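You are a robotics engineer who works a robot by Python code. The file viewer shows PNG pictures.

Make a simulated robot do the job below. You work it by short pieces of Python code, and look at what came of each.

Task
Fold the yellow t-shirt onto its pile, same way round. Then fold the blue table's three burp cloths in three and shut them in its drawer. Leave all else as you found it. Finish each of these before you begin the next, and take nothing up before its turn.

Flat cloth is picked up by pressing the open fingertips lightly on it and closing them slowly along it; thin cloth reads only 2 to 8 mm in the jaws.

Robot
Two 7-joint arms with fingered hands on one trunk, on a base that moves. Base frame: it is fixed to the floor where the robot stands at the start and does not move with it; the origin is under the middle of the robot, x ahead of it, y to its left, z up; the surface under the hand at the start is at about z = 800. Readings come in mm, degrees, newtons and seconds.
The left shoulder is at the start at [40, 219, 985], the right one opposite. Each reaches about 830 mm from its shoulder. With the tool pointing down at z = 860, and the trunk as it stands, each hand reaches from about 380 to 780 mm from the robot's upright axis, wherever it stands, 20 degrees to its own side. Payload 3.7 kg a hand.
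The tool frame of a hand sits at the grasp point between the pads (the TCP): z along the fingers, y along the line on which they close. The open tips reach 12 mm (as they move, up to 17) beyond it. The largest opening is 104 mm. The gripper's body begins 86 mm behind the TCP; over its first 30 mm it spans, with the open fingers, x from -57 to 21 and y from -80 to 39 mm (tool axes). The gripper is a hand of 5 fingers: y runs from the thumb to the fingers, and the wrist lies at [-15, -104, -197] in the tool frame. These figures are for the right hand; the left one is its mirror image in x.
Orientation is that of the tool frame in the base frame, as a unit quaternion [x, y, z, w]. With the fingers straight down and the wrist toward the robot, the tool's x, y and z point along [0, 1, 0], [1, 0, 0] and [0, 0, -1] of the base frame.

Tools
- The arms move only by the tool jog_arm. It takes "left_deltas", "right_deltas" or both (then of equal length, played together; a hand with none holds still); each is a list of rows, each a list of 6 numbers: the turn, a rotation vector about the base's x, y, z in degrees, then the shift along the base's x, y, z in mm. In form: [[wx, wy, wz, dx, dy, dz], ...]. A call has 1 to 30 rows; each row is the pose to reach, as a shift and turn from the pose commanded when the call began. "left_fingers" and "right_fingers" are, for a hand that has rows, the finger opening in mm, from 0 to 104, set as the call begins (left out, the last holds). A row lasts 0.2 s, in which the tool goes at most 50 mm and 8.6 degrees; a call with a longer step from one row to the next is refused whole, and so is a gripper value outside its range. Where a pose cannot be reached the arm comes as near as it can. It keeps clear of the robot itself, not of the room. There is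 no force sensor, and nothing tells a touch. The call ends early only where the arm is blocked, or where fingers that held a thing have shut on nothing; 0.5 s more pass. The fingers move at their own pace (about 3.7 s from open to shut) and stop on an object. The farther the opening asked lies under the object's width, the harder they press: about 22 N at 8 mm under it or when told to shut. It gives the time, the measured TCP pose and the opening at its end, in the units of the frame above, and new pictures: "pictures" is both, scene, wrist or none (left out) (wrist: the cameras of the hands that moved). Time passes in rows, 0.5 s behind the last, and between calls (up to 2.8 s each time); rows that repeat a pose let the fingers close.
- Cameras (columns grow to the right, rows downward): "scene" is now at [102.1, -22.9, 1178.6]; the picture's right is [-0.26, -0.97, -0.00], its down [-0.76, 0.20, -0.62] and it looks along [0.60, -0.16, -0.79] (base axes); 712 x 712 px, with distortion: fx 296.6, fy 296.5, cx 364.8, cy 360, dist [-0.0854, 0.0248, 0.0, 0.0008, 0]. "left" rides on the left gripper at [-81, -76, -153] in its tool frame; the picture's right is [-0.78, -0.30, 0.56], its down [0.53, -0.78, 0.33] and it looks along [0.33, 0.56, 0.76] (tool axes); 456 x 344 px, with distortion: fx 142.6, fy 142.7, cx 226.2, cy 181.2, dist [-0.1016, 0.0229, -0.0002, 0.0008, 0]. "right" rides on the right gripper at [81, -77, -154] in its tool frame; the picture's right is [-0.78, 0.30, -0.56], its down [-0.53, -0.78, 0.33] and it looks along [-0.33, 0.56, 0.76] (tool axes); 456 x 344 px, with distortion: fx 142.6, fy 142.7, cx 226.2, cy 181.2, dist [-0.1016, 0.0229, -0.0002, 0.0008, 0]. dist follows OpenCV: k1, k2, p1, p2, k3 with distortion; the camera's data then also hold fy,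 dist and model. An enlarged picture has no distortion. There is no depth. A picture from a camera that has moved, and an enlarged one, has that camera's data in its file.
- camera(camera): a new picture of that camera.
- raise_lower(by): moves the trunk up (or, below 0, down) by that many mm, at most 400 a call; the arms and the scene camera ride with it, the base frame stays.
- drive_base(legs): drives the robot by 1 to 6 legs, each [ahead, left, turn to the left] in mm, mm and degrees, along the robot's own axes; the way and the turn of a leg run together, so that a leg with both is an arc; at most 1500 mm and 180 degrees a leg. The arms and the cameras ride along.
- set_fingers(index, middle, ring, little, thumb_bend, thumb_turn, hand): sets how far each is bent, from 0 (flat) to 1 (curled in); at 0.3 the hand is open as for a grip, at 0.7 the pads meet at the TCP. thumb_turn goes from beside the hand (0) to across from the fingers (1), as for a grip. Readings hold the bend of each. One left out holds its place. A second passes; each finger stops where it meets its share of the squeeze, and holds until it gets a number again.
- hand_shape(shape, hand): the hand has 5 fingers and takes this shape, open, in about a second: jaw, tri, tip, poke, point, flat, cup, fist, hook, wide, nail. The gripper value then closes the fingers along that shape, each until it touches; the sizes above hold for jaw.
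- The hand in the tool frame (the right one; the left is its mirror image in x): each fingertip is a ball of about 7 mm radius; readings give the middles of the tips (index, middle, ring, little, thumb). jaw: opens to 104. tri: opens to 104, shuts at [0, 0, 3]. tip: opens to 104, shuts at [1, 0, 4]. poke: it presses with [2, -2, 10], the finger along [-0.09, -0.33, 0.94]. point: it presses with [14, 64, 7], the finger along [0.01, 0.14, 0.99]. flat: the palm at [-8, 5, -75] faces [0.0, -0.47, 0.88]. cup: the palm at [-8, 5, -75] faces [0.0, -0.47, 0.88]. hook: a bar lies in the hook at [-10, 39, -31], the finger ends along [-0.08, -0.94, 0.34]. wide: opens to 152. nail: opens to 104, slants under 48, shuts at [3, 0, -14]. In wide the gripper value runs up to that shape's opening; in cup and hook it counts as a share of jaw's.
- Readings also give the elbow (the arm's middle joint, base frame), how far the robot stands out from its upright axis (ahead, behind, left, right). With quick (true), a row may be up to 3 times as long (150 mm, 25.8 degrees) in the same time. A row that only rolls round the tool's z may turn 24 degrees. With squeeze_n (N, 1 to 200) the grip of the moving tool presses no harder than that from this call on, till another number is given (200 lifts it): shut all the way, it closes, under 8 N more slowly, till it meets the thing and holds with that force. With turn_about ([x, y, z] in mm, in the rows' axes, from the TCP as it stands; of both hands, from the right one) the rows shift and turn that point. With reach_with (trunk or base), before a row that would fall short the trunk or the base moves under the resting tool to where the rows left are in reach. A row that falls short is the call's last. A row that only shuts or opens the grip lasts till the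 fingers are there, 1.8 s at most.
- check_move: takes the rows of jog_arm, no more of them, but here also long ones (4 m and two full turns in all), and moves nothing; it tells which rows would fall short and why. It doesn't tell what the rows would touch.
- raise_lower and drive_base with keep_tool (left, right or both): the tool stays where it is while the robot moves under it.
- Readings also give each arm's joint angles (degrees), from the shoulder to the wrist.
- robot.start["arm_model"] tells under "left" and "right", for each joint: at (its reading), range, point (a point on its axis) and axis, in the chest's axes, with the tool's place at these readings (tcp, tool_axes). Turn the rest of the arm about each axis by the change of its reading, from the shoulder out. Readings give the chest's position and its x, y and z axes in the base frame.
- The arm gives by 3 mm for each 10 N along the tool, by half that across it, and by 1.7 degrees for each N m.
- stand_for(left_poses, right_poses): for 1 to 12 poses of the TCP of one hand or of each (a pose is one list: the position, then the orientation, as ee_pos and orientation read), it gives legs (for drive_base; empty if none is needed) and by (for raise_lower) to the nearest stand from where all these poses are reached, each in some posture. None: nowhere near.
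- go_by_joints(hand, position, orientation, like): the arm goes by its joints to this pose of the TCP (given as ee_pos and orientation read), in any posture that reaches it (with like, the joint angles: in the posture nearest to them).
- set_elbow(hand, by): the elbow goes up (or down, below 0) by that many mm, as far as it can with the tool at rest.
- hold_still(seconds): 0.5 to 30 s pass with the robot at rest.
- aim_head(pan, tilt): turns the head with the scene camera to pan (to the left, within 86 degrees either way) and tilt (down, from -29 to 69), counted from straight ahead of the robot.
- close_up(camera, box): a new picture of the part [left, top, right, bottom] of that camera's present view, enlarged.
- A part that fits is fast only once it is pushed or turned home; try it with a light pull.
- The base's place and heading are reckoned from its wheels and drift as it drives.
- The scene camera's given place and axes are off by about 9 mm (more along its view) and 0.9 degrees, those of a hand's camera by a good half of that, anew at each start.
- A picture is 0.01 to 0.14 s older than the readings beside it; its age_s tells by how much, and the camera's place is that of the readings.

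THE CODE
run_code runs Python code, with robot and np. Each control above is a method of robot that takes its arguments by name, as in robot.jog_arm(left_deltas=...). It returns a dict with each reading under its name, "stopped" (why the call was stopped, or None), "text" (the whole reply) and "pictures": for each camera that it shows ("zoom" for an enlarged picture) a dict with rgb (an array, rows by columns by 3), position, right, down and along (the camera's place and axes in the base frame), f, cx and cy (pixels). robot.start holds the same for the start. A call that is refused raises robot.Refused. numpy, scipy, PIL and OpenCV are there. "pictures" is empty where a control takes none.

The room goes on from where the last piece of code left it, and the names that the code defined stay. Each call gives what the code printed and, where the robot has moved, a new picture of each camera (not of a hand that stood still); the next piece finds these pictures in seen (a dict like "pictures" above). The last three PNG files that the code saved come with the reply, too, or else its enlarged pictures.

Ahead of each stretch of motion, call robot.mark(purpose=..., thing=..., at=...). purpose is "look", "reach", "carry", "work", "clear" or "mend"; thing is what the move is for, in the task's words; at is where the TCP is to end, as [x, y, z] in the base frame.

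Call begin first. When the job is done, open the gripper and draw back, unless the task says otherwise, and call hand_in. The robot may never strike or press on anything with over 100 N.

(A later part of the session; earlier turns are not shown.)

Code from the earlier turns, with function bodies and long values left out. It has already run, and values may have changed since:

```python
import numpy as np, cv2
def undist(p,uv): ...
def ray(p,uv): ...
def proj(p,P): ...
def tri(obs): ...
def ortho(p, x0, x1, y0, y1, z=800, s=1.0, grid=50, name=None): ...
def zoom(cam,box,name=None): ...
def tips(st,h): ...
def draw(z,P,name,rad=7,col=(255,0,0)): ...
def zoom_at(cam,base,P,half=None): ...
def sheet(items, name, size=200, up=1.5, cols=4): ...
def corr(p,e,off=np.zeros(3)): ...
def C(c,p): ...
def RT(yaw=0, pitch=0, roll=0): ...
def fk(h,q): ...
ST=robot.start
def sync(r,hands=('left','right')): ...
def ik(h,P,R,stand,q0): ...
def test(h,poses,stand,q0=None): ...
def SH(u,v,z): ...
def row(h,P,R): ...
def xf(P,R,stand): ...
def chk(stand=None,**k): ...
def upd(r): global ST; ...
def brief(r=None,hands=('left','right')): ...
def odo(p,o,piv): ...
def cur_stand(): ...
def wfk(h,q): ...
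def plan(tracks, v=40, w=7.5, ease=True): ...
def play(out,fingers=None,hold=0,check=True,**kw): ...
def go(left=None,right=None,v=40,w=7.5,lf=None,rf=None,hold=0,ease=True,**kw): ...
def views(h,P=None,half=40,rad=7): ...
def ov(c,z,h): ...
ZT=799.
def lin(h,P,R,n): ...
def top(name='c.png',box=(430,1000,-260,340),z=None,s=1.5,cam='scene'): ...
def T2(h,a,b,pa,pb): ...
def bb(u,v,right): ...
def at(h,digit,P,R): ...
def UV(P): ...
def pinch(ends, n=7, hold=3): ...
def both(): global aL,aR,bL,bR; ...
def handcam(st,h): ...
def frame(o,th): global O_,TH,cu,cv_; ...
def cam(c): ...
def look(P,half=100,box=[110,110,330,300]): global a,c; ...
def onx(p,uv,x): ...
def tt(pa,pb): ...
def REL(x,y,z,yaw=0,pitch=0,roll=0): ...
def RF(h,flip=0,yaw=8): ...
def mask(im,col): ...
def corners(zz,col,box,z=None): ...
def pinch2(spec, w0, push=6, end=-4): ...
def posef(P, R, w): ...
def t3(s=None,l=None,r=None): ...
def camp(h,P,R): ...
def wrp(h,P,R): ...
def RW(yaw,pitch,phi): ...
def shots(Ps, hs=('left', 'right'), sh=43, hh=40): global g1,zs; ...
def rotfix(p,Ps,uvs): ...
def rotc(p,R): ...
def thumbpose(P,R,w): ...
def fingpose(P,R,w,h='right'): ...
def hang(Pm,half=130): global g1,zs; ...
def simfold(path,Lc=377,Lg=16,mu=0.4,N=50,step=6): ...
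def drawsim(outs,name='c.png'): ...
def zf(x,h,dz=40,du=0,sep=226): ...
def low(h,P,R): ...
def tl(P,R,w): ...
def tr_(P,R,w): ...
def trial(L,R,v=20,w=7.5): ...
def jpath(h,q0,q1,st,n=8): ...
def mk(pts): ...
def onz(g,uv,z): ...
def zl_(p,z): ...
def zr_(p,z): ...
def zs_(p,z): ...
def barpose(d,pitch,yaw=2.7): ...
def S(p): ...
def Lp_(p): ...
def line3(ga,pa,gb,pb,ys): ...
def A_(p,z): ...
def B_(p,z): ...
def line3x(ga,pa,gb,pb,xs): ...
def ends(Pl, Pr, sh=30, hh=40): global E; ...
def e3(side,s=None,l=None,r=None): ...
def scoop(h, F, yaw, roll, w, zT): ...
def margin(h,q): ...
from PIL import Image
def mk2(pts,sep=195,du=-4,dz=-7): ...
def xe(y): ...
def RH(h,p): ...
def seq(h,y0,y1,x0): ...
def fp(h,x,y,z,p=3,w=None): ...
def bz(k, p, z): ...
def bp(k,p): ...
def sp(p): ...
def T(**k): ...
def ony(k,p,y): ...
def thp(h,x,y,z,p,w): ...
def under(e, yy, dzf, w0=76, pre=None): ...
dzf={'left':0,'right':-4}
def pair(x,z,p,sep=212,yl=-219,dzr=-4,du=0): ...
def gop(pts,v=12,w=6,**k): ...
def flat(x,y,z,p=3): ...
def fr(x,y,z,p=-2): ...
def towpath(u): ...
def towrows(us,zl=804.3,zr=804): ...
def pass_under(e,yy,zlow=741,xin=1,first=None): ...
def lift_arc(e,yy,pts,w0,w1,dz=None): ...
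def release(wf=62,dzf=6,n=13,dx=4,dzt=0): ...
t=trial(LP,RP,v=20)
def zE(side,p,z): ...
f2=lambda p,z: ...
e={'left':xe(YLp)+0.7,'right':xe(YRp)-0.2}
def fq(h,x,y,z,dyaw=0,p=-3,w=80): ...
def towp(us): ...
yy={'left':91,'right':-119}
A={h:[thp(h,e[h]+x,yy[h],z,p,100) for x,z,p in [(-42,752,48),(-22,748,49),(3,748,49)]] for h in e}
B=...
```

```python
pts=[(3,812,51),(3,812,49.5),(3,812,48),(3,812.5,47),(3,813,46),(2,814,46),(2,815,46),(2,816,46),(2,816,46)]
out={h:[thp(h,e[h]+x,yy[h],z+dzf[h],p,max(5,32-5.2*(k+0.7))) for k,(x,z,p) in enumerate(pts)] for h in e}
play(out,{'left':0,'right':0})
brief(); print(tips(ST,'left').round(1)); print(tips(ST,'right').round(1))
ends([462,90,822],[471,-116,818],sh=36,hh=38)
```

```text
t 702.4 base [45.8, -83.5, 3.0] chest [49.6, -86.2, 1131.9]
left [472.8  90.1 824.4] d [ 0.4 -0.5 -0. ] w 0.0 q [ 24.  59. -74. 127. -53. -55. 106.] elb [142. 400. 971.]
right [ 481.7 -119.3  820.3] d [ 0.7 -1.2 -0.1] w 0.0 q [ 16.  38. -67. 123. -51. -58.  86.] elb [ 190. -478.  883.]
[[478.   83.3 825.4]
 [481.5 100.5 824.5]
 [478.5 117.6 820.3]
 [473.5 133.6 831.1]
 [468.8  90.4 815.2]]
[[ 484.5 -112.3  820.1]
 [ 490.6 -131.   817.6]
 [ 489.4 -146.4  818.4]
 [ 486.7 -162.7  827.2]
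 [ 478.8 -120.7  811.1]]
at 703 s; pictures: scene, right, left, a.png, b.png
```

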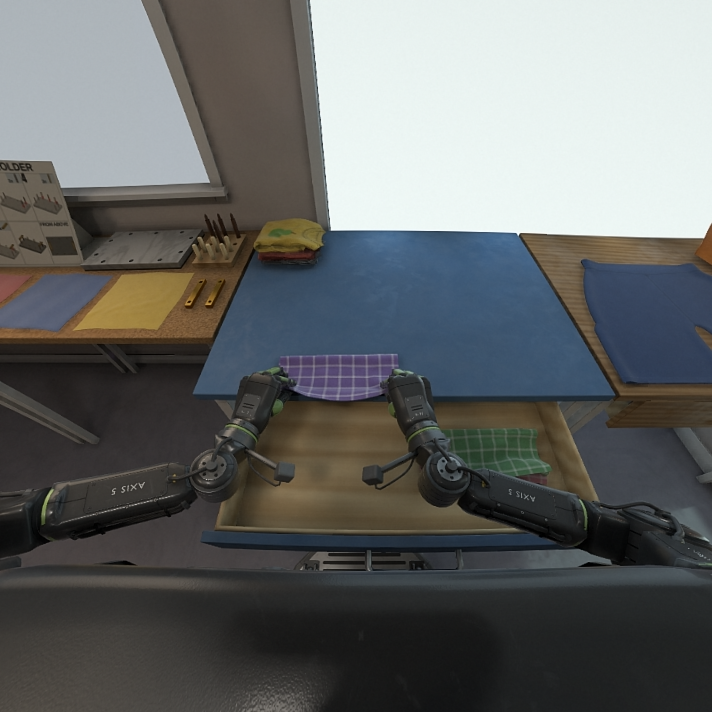

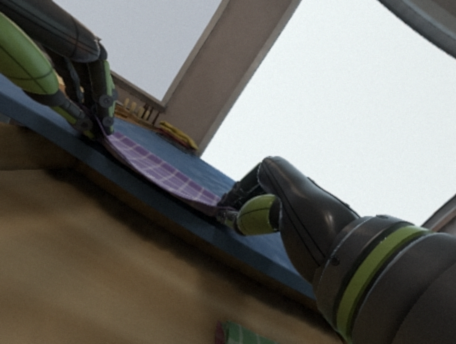

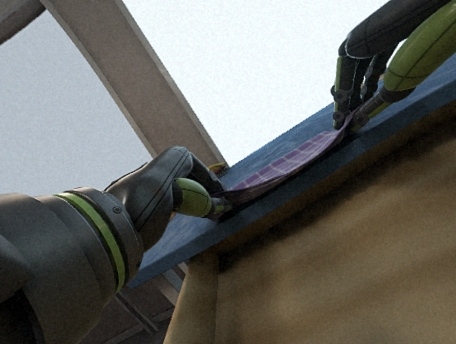

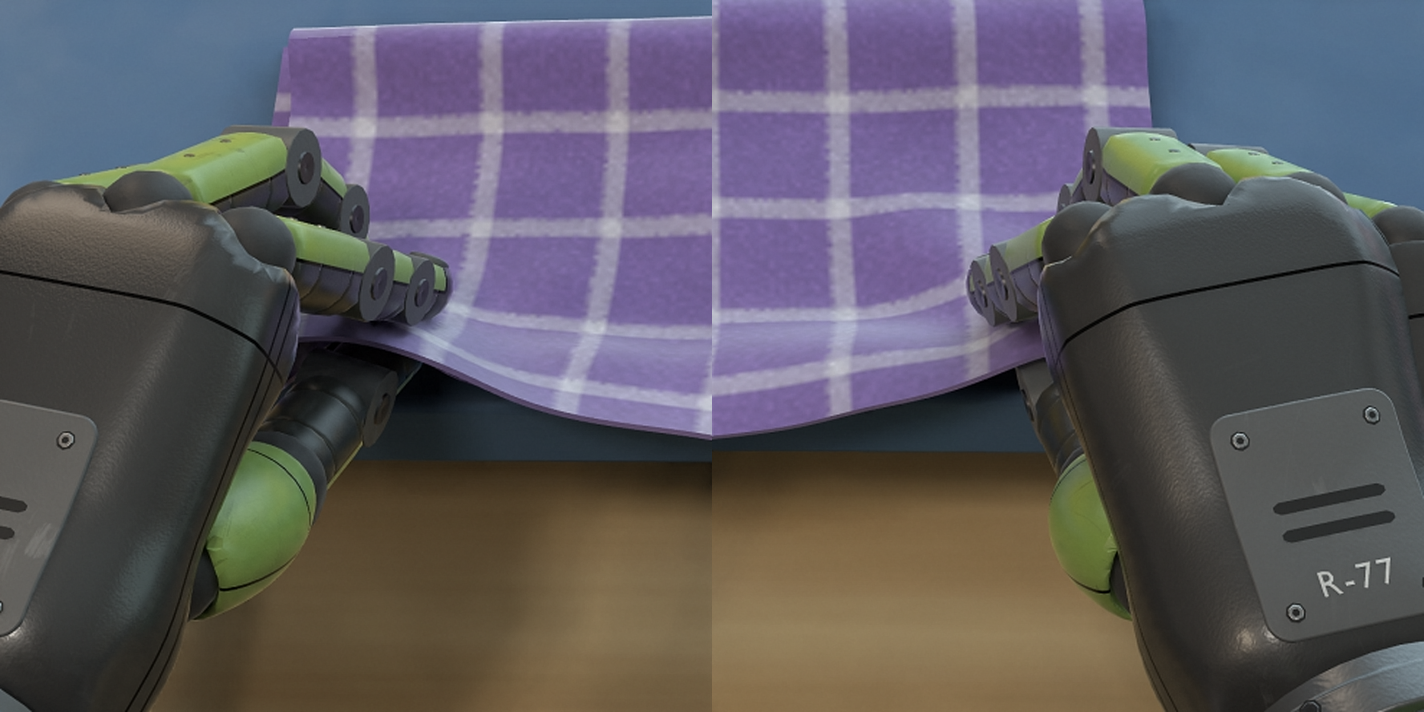

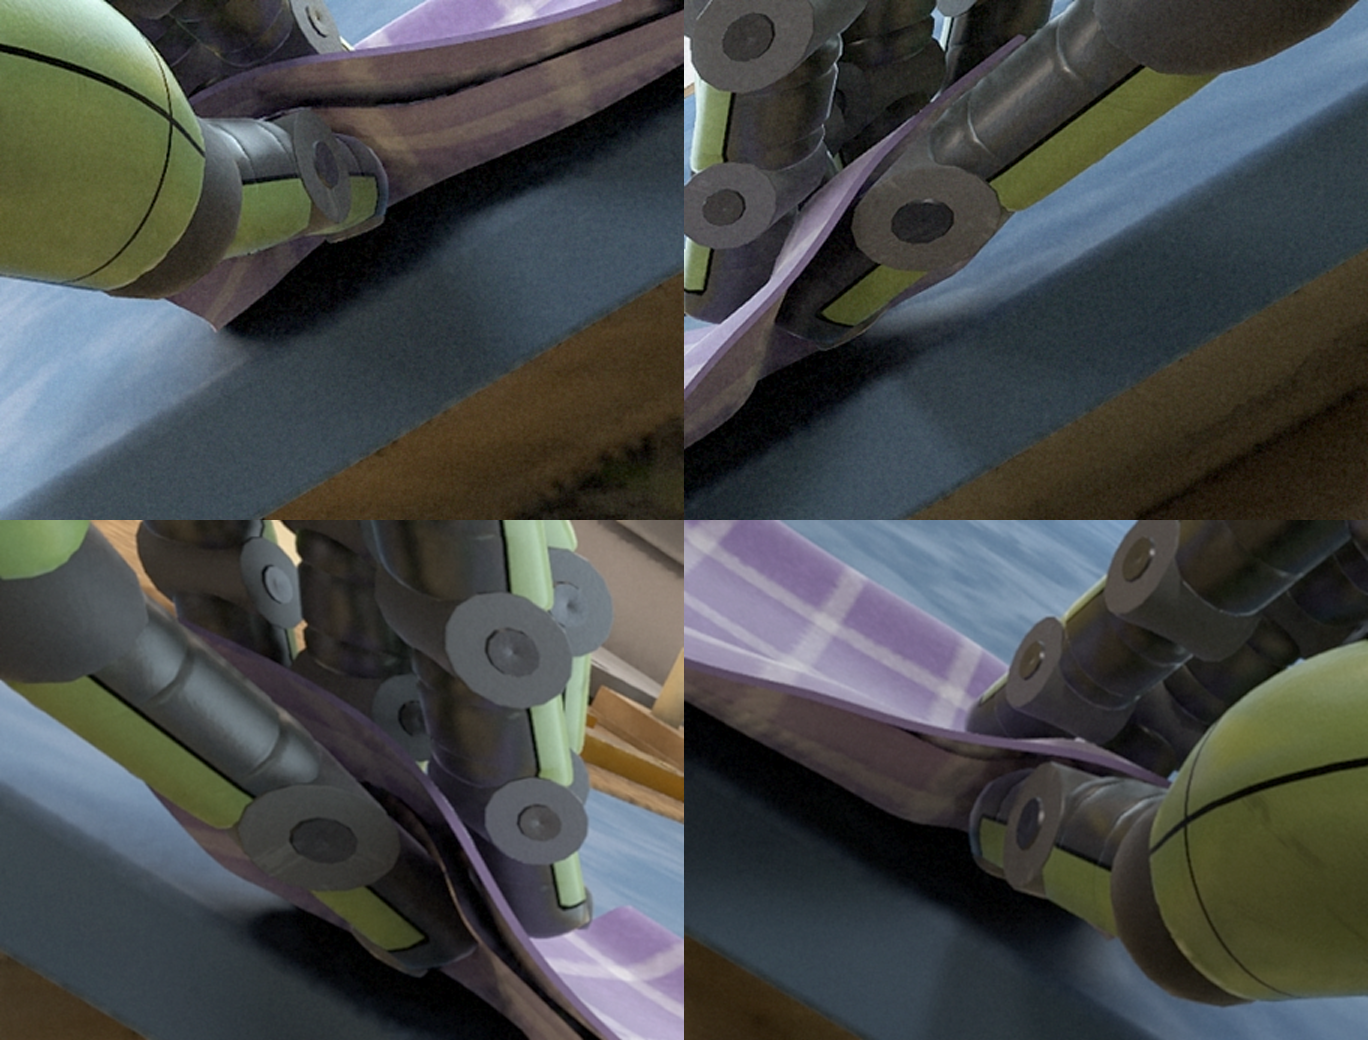

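```python
robot.mark(purpose='carry',thing='purple burp cloth',at=[352,90,719])
gop([(448,819,42),(426,800,35),(412,776,29),(399,756,25)],du=-2,sep=210,yl=90)
brief()
ends([410,92,740],[419,-116,738],sh=45,hh=60)
hang([420,-15,735],90)
```

```text
t 705.5 base [45.8, -83.5, 3.0] chest [49.1, -86.1, 1132.0]
left [399.1  89.6 756.4] d [ 0.1 -0.4  0.4] w 0.0 q [ 22.  61. -79. 132. -34. -58.  95.] elb [132. 406. 977.]
right [ 406.5 -120.5  751.4] d [-0.4 -0.6 -0.6] w 0.0 q [ 14.  38. -72. 127. -33. -68.  77.] elb [ 176. -478.  879.]
at 706 s; pictures: scene, right, left, b.png, a.png
```

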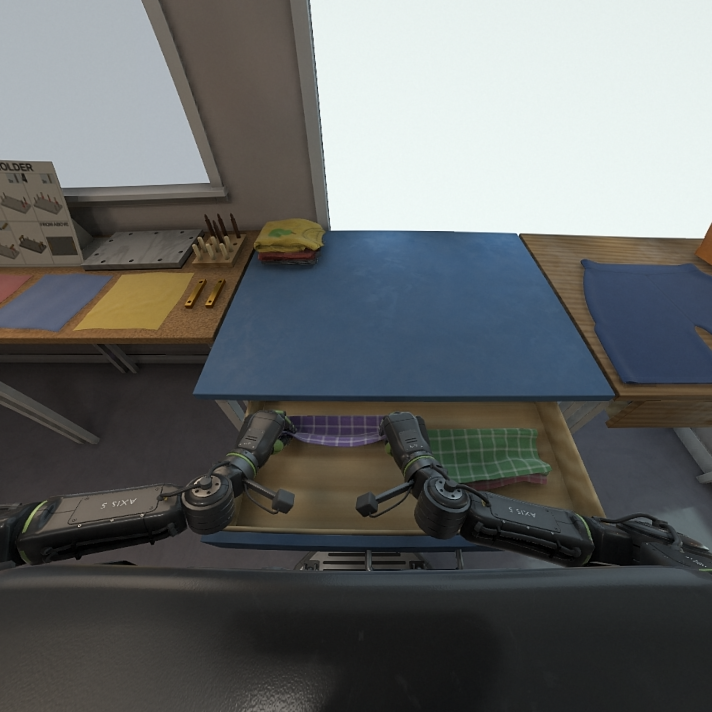

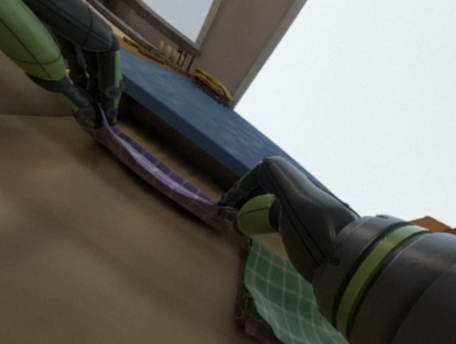

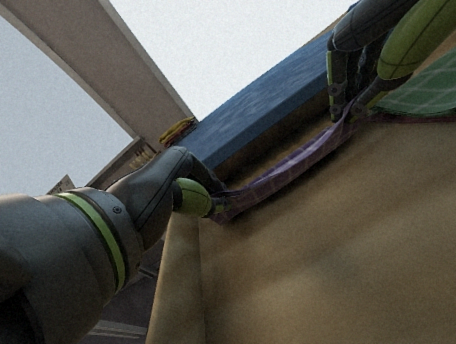

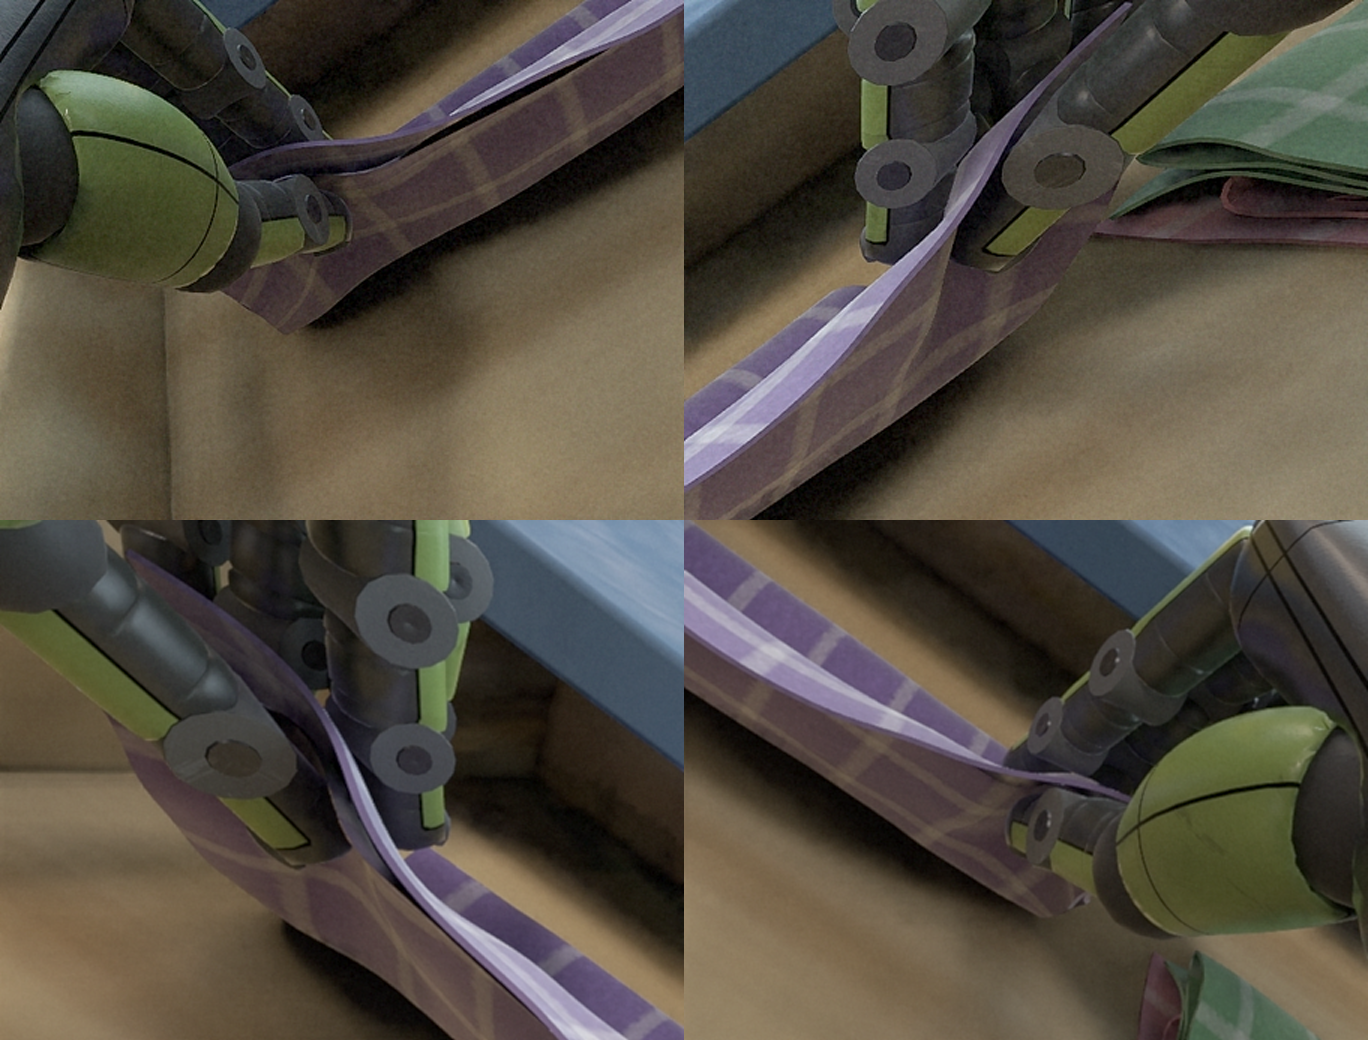

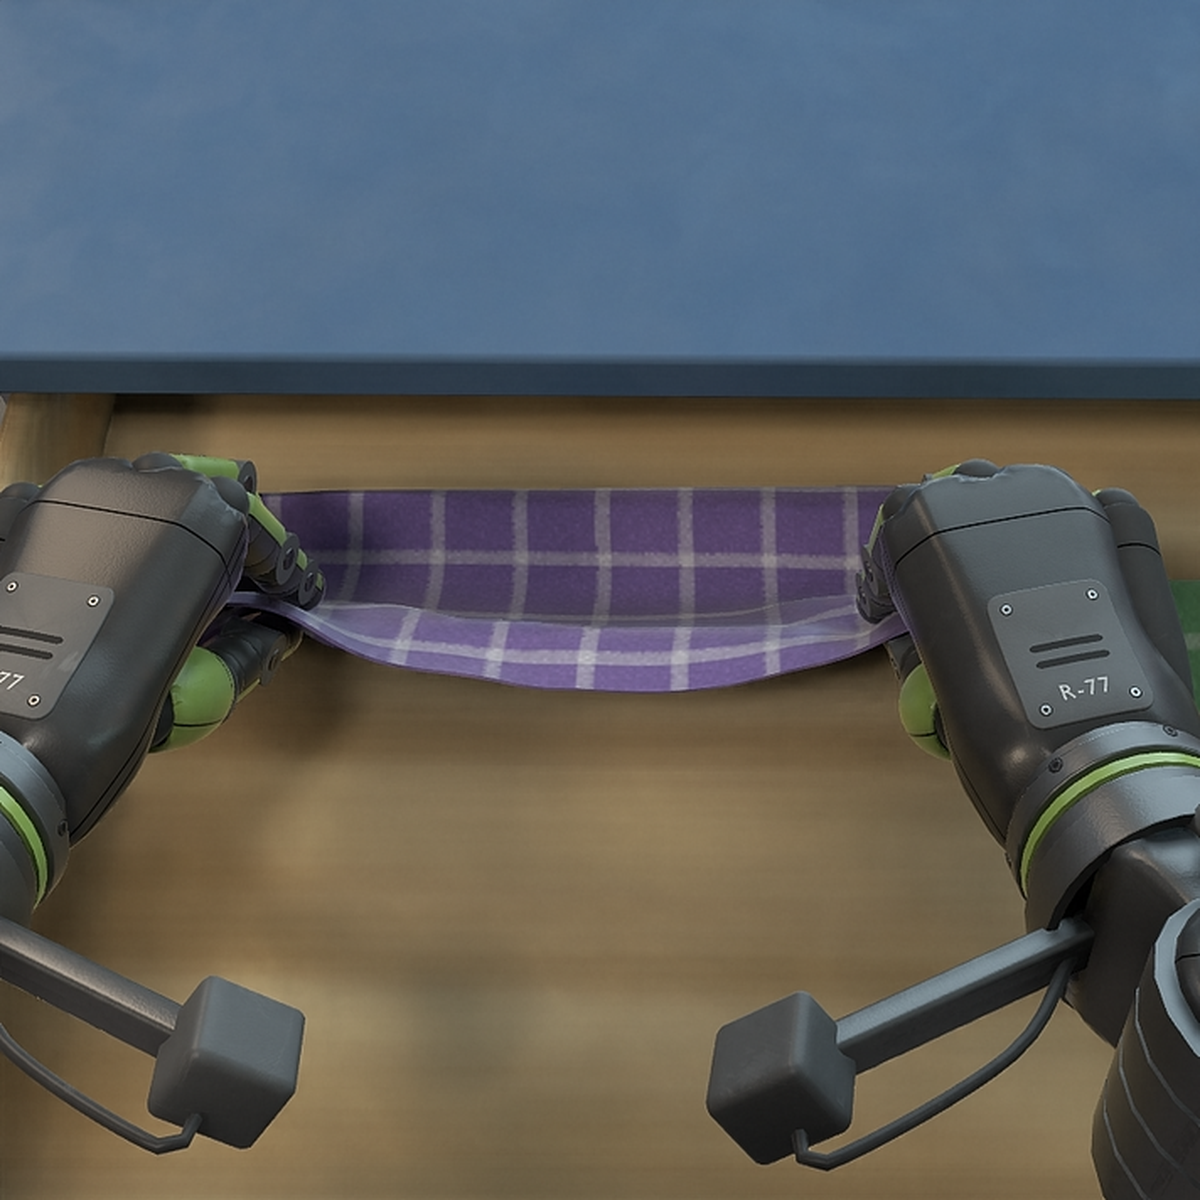

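```python
gop([(378,738,21),(362,725,19),(354,719,18)],du=-2,sep=210,yl=90,v=11)
brief(); print(tips(ST,'left').round(1)); print(tips(ST,'right').round(1))
ends([350,90,712],[358,-116,710],sh=45,hh=55)
hang([390,-15,705],80)
b=cam('left'); zq=C('left',zoom_at('left',b,[390,-190,715],42)); Image.fromarray(cv2.resize(np.clip((zq['rgb']/255.)**0.7*255,0,255).astype(np.uint8),None,fx=3,fy=3,interpolation=cv2.INTER_CUBIC)).save('c.png')
```

```text
t 707.5 base [45.8, -83.5, 3.0] chest [48.9, -86.2, 1132.3]
left [354.4  89.6 719.4] d [ 0.4 -0.4  0.4] w 0.0 q [ 19.  61. -83. 132. -33. -60.  95.] elb [123. 405. 973.]
right [ 362.1 -121.   714.8] d [ 0.2 -1.1 -0.2] w 0.0 q [  9.  37. -74. 127. -33. -69.  77.] elb [ 155. -476.  872.]
[[359.4  82.8 717.4]
 [362.3 100.1 716.1]
 [357.9 117.4 714.9]
 [358.5 132.6 727.8]
 [346.8  90.1 713.2]]
[[ 364.3 -114.1  712.6]
 [ 369.1 -133.2  709.5]
 [ 368.7 -148.3  712.4]
 [ 370.7 -163.5  723.1]
 [ 355.2 -123.1  709.9]]
at 708 s; pictures: scene, right, left, b.png, a.png, c.png
```

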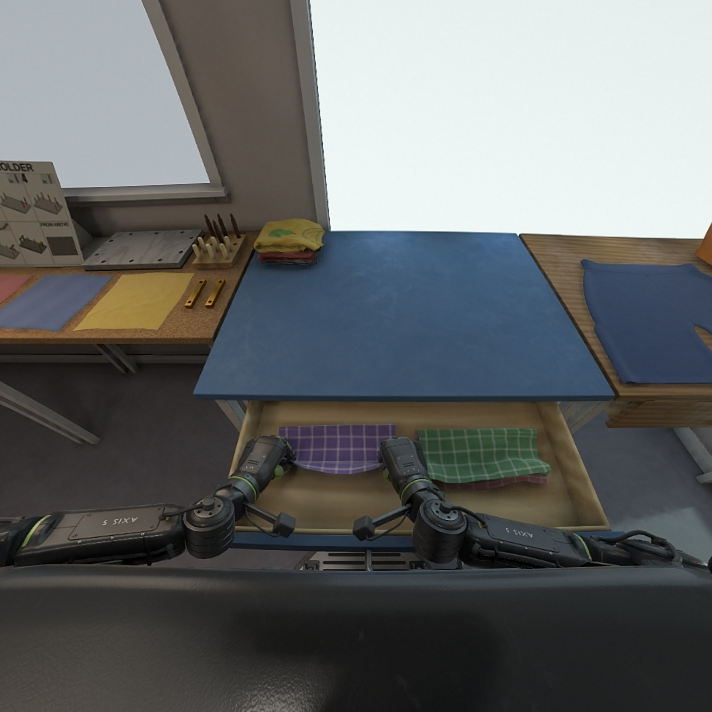

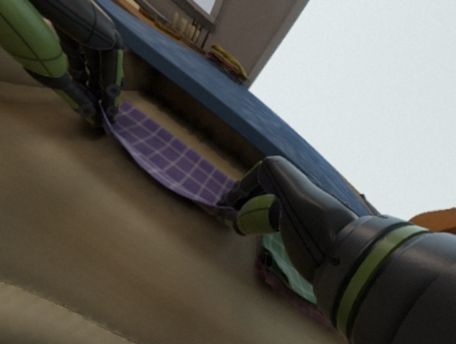

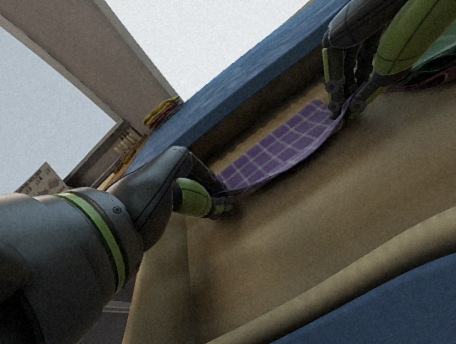

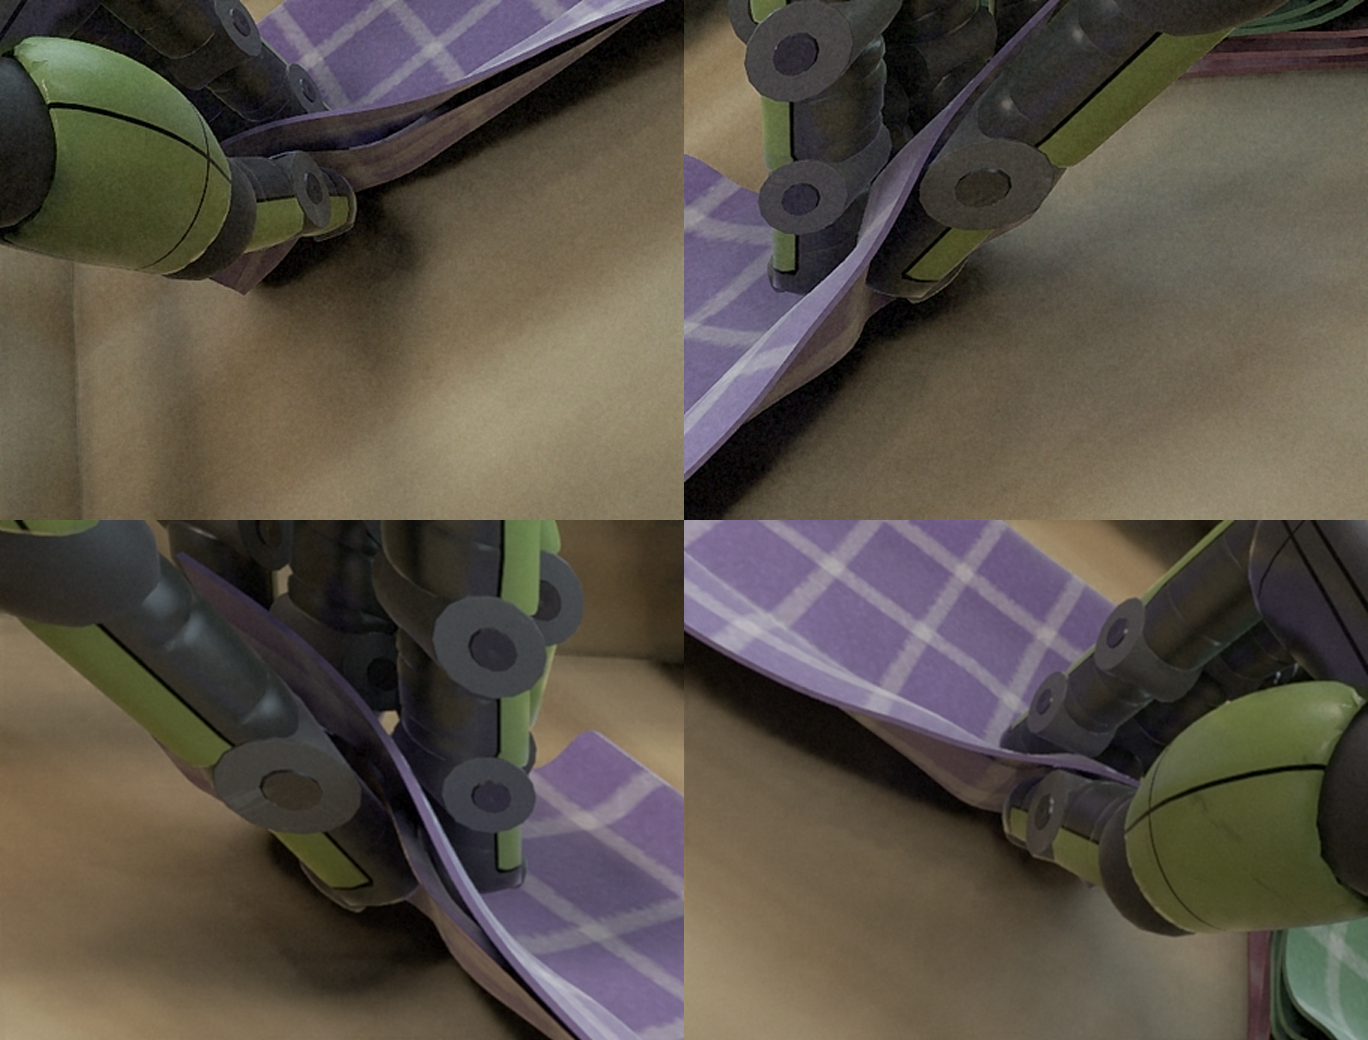

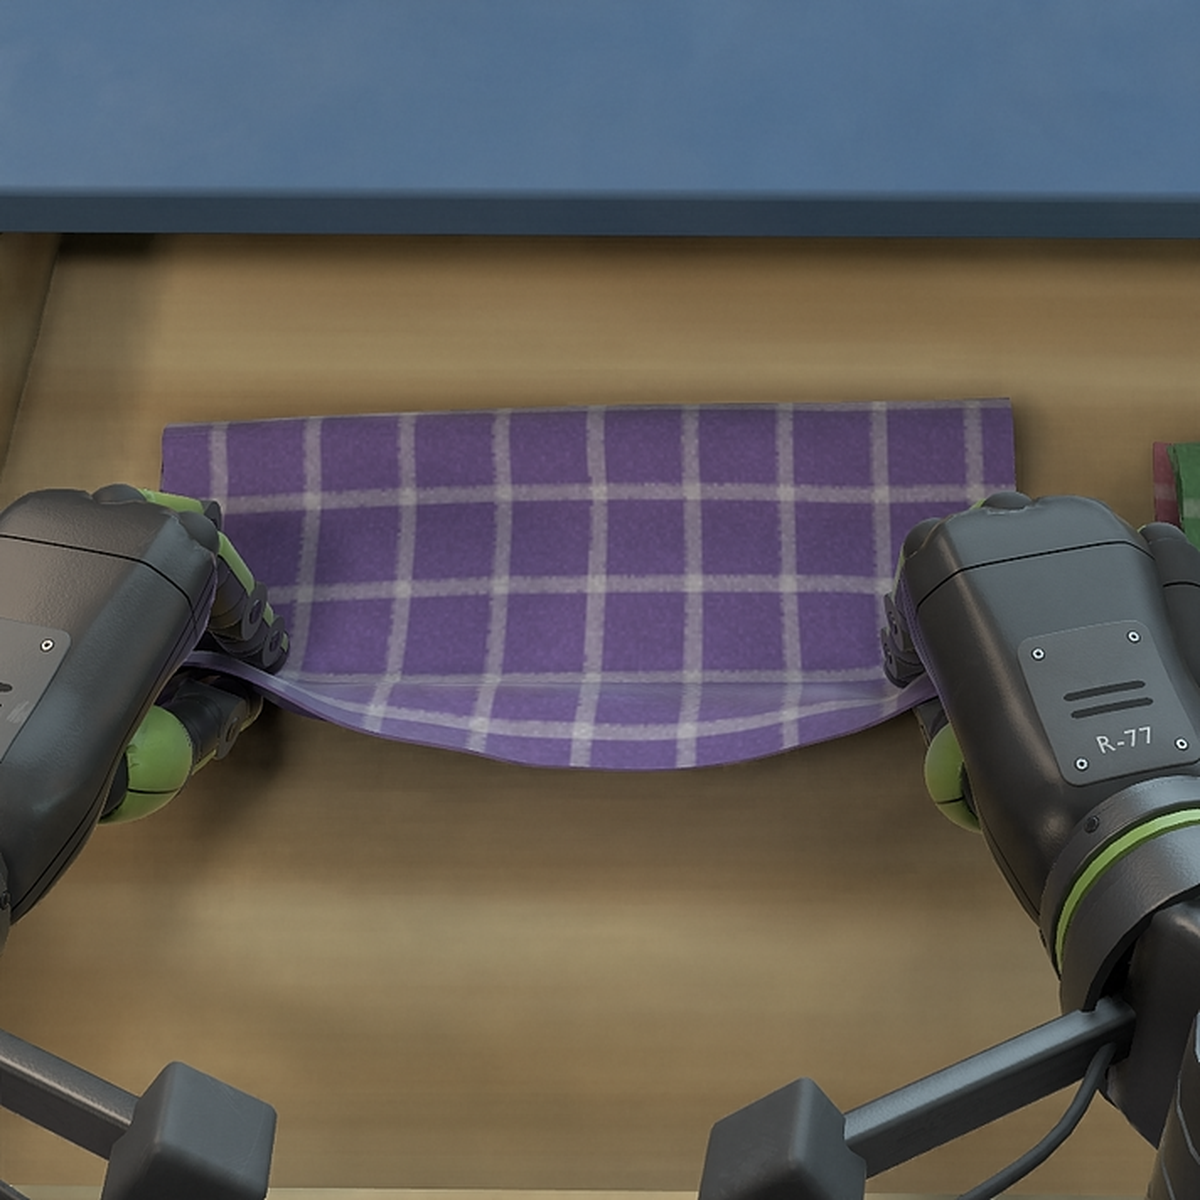

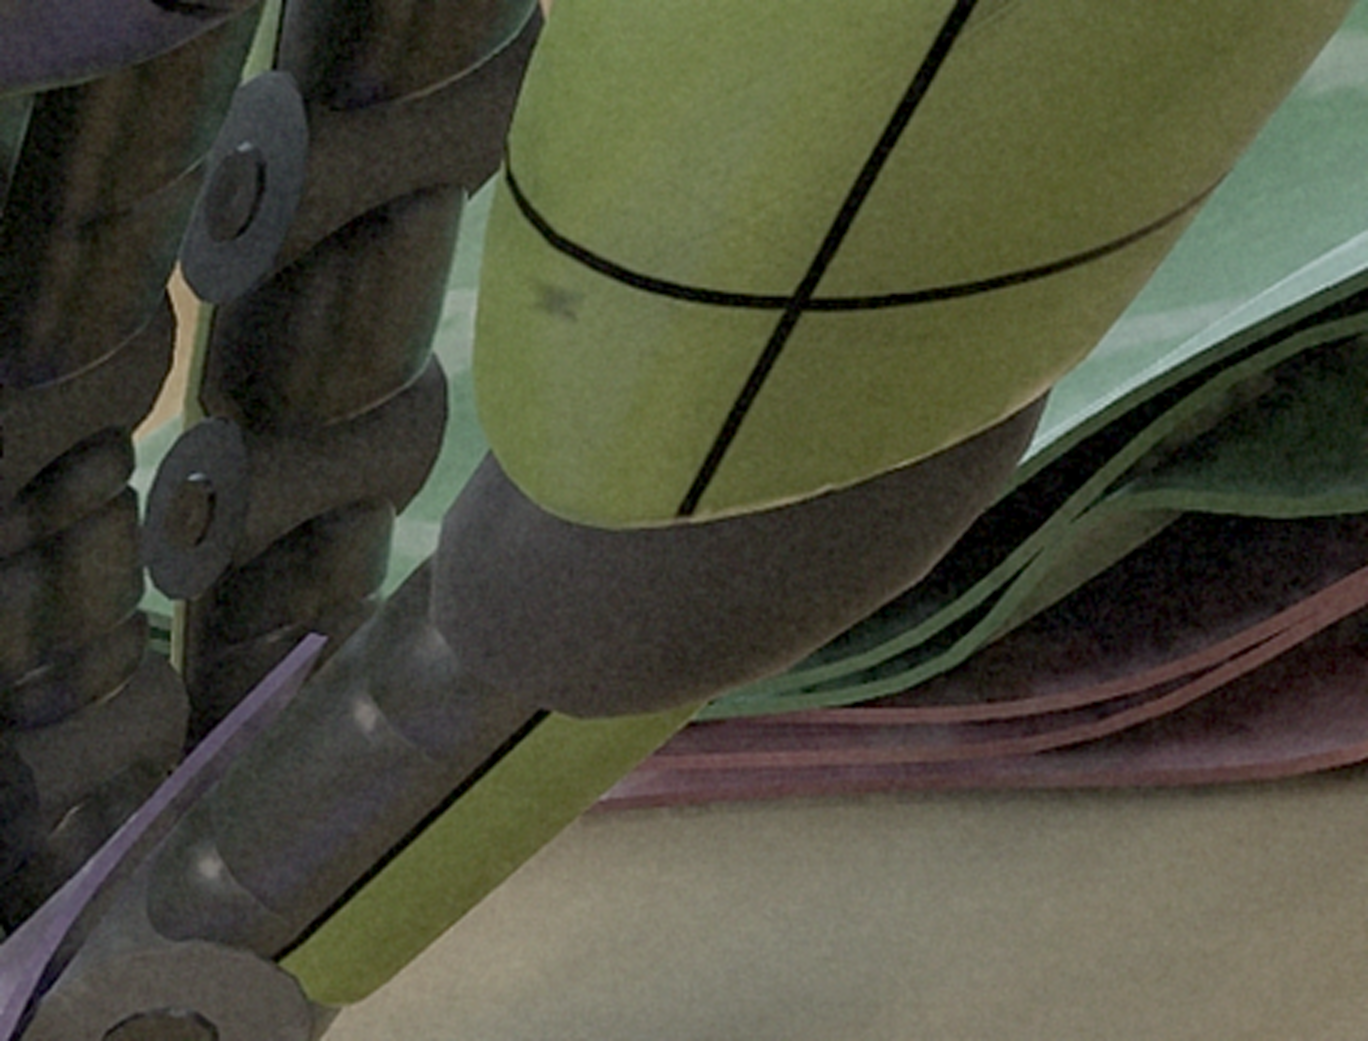

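```python
robot.mark(purpose='clear',thing='purple burp cloth',at=[333,93,722])
out=release(wf=52,dzf=7,n=11,dx=5,dzt=0)
play(out,{'left':52,'right':52})
brief(); print(tips(ST,'left').round(1)); print(tips(ST,'right').round(1))
ends([338,90,708],[346,-116,706],sh=45,hh=55)
hang([385,-15,705],80)
```

```text
t 710.1 base [45.8, -83.5, 3.0] chest [48.9, -86.2, 1132.3]
left [333.9  92.7 722.6] d [-0.1 -0.4  1. ] w 51.9 q [ 20.  63. -83. 136. -23. -62.  90.] elb [123. 410. 983.]
right [ 342.1 -126.8  717.6] d [-0.2 -1.3  0. ] w 51.0 q [ 10.  37. -74. 130. -25. -74.  74.] elb [ 159. -479.  875.]
[[365.2  82.8 726.6]
 [367.3  98.8 724.8]
 [371.1 116.3 727.6]
 [371.7 131.9 738. ]
 [301.9  96.9 713.1]]
[[ 372.8 -113.1  720.7]
 [ 377.  -130.   719.8]
 [ 380.9 -146.8  721.5]
 [ 384.4 -161.6  733.2]
 [ 311.2 -134.   707.5]]
at 710 s; pictures: scene, right, left, b.png, a.png
```

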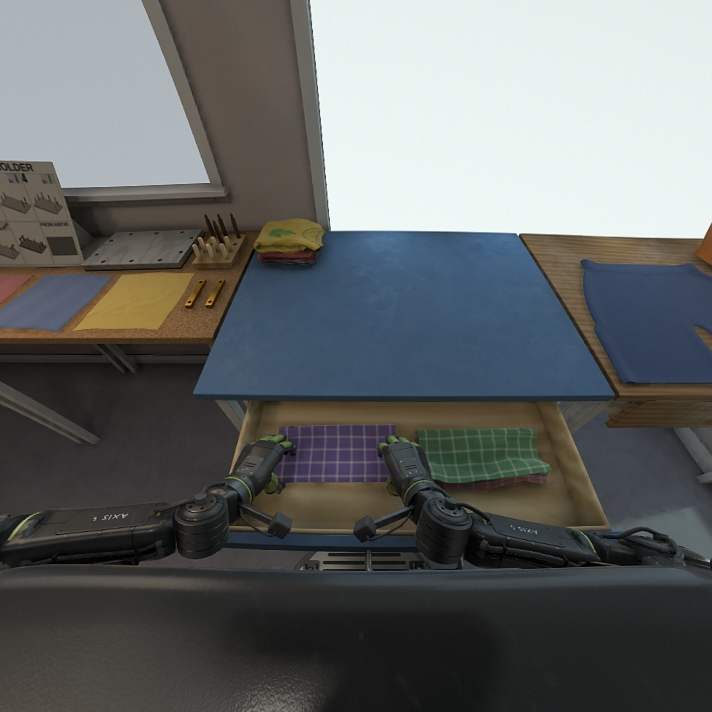

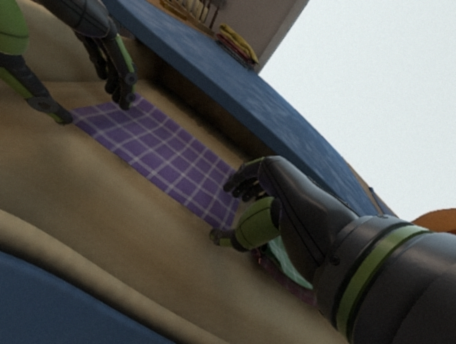

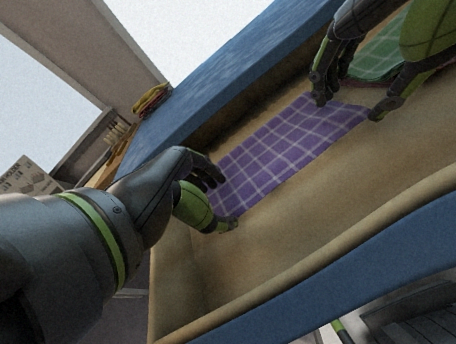

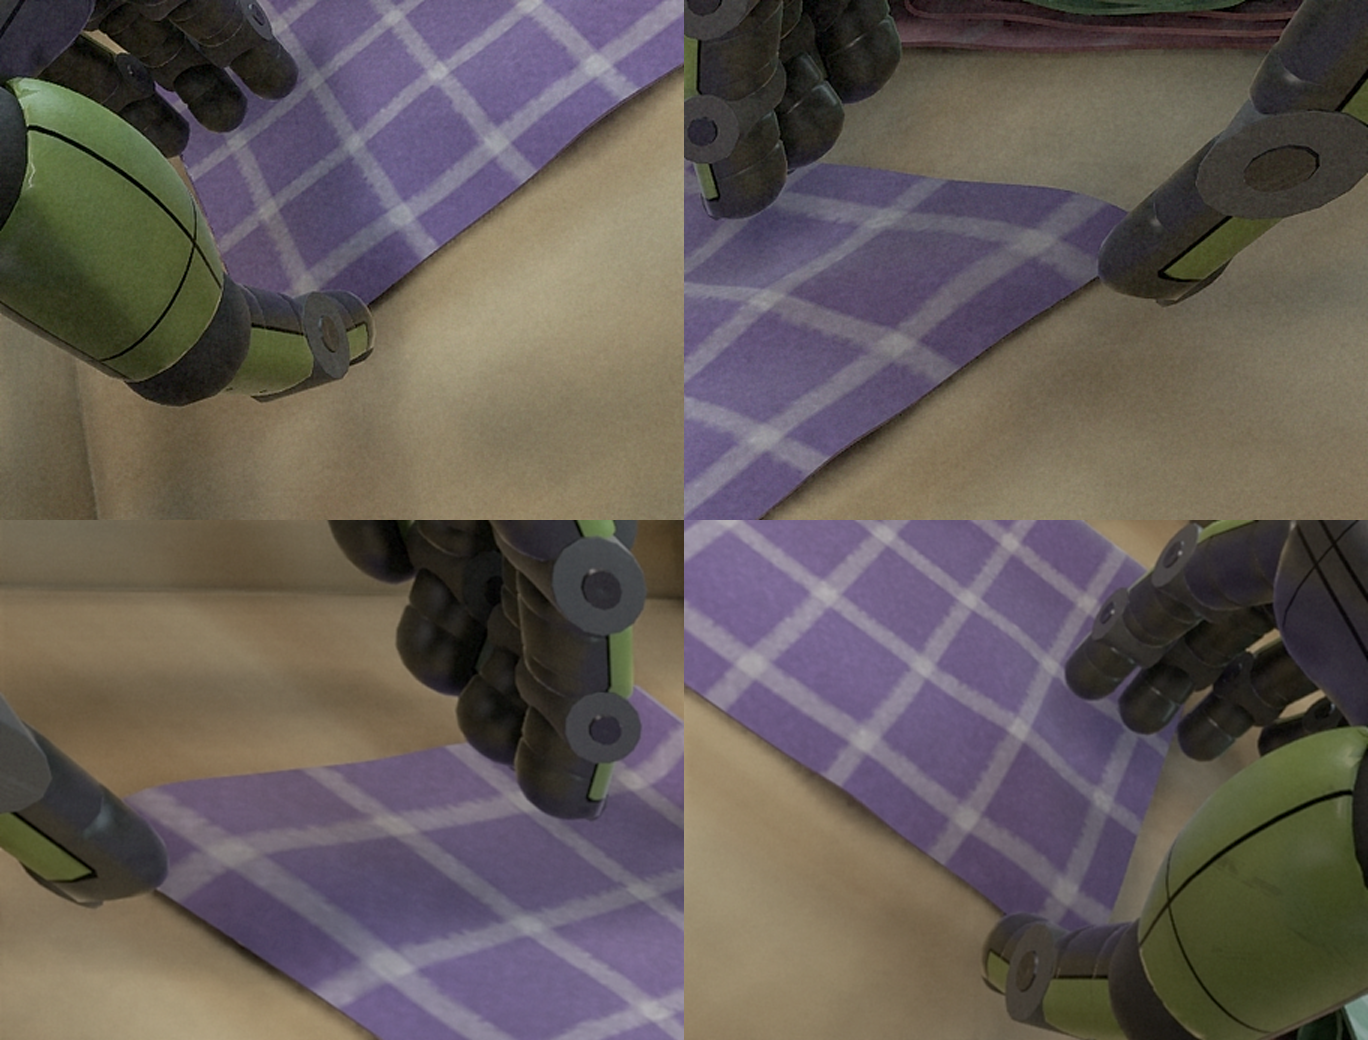

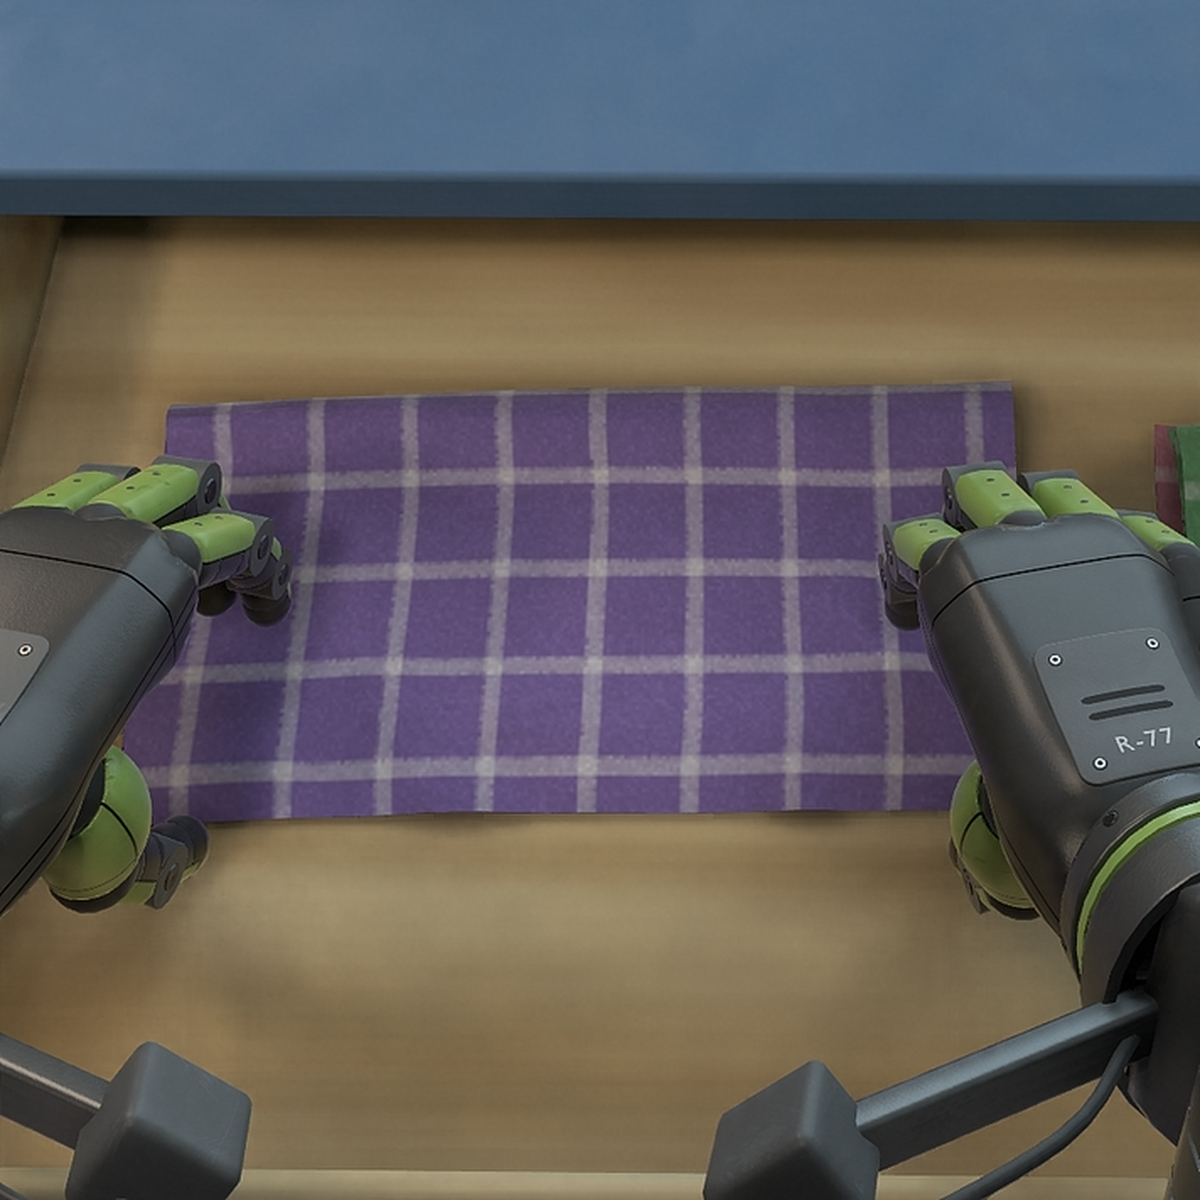

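```python
robot.mark(purpose='clear',thing='purple burp cloth',at=[470,150,885])
LP=[(np.array([338,94,740.]),RH('left',14)),(np.array([362,96,768.]),RH('left',22))]
RP=[(np.array([350,-128,748.]),RH('right',16)),(np.array([385,-150,800.]),RH('right',28)),(np.array([375,-215,845.]),RT(11,38,4))]
t=trial(LP,RP,v=15);print(t)
if 'every' in t[1]:
    go(left=LP,right=RP,v=30,rf=20)
    brief()
    b=cam('left'); zq=C('left',zoom_at('left',b,[390,-190,712],40)); Image.fromarray(cv2.resize(np.clip((zq['rgb']/255.)**0.7*255,0,255).astype(np.uint8),None,fx=3,fy=3,interpolation=cv2.INTER_CUBIC)).save('c.png')
    b=cam('right'); zr=C('right',zoom_at('right',b,[390,-140,705],75)); Image.fromarray(cv2.resize(np.clip((zr['rgb']/255.)**0.7*255,0,255).astype(np.uint8),None,fx=3,fy=3,interpolation=cv2.INTER_CUBIC)).save('b.png')
```

```text
Traceback (most recent call last):
  File "code326", line 4, in <module>
    t=trial(LP,RP,v=15);print(t)
  File "code160", line 2, in trial
    out=plan({k:x for k,x in (('left',L),('right',R)) if x},v,w)
  File "code16", line 11, in plan
    F[h]=(PchipInterpolator(T,np.array([p for p,_ in W[h]])) if n>1 else (lambda t,h=h: W[h][0][0]+np.outer(t/T[-1],W[h][1][0]-W[h][0][0])), Slerp(T,Rot.concatenate([r for _,r in W[h]])))
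          ~~~~~~~~~~~~~~~~~^^^^^^^^^^^^^^^^^^^^^^^^^^^^^^^^^
ValueError: The length of `y` along `axis`=0 doesn't match the length of `x`
at 710 s; pictures: none, as the robot has not moved
```

```python
LP=[(np.array([337,93,736.]),RH('left',13)),(np.array([349,95,754.]),RH('left',18)),(np.array([362,96,768.]),RH('left',22))]
t=trial(LP,RP,v=15);print(t)
if 'every' in t[1]:
    go(left=LP,right=RP,v=30,rf=20)
    brief()
    b=cam('left'); zq=C('left',zoom_at('left',b,[390,-190,712],40)); Image.fromarray(cv2.resize(np.clip((zq['rgb']/255.)**0.7*255,0,255).astype(np.uint8),None,fx=3,fy=3,interpolation=cv2.INTER_CUBIC)).save('c.png')
    b=cam('right'); zr=C('right',zoom_at('right',b,[390,-140,705],75)); Image.fromarray(cv2.resize(np.clip((zr['rgb']/255.)**0.7*255,0,255).astype(np.uint8),None,fx=3,fy=3,interpolation=cv2.INTER_CUBIC)).save('b.png')
```

```text
(13, 'right hand would fall short: row 11, 12, 13 (row 11: joint 4 at its end (1 is at the shoulder); short by 9.0 mm and 1.0 degrees; the last pose is in reach with the trunk ')
at 710 s; pictures: scene
```

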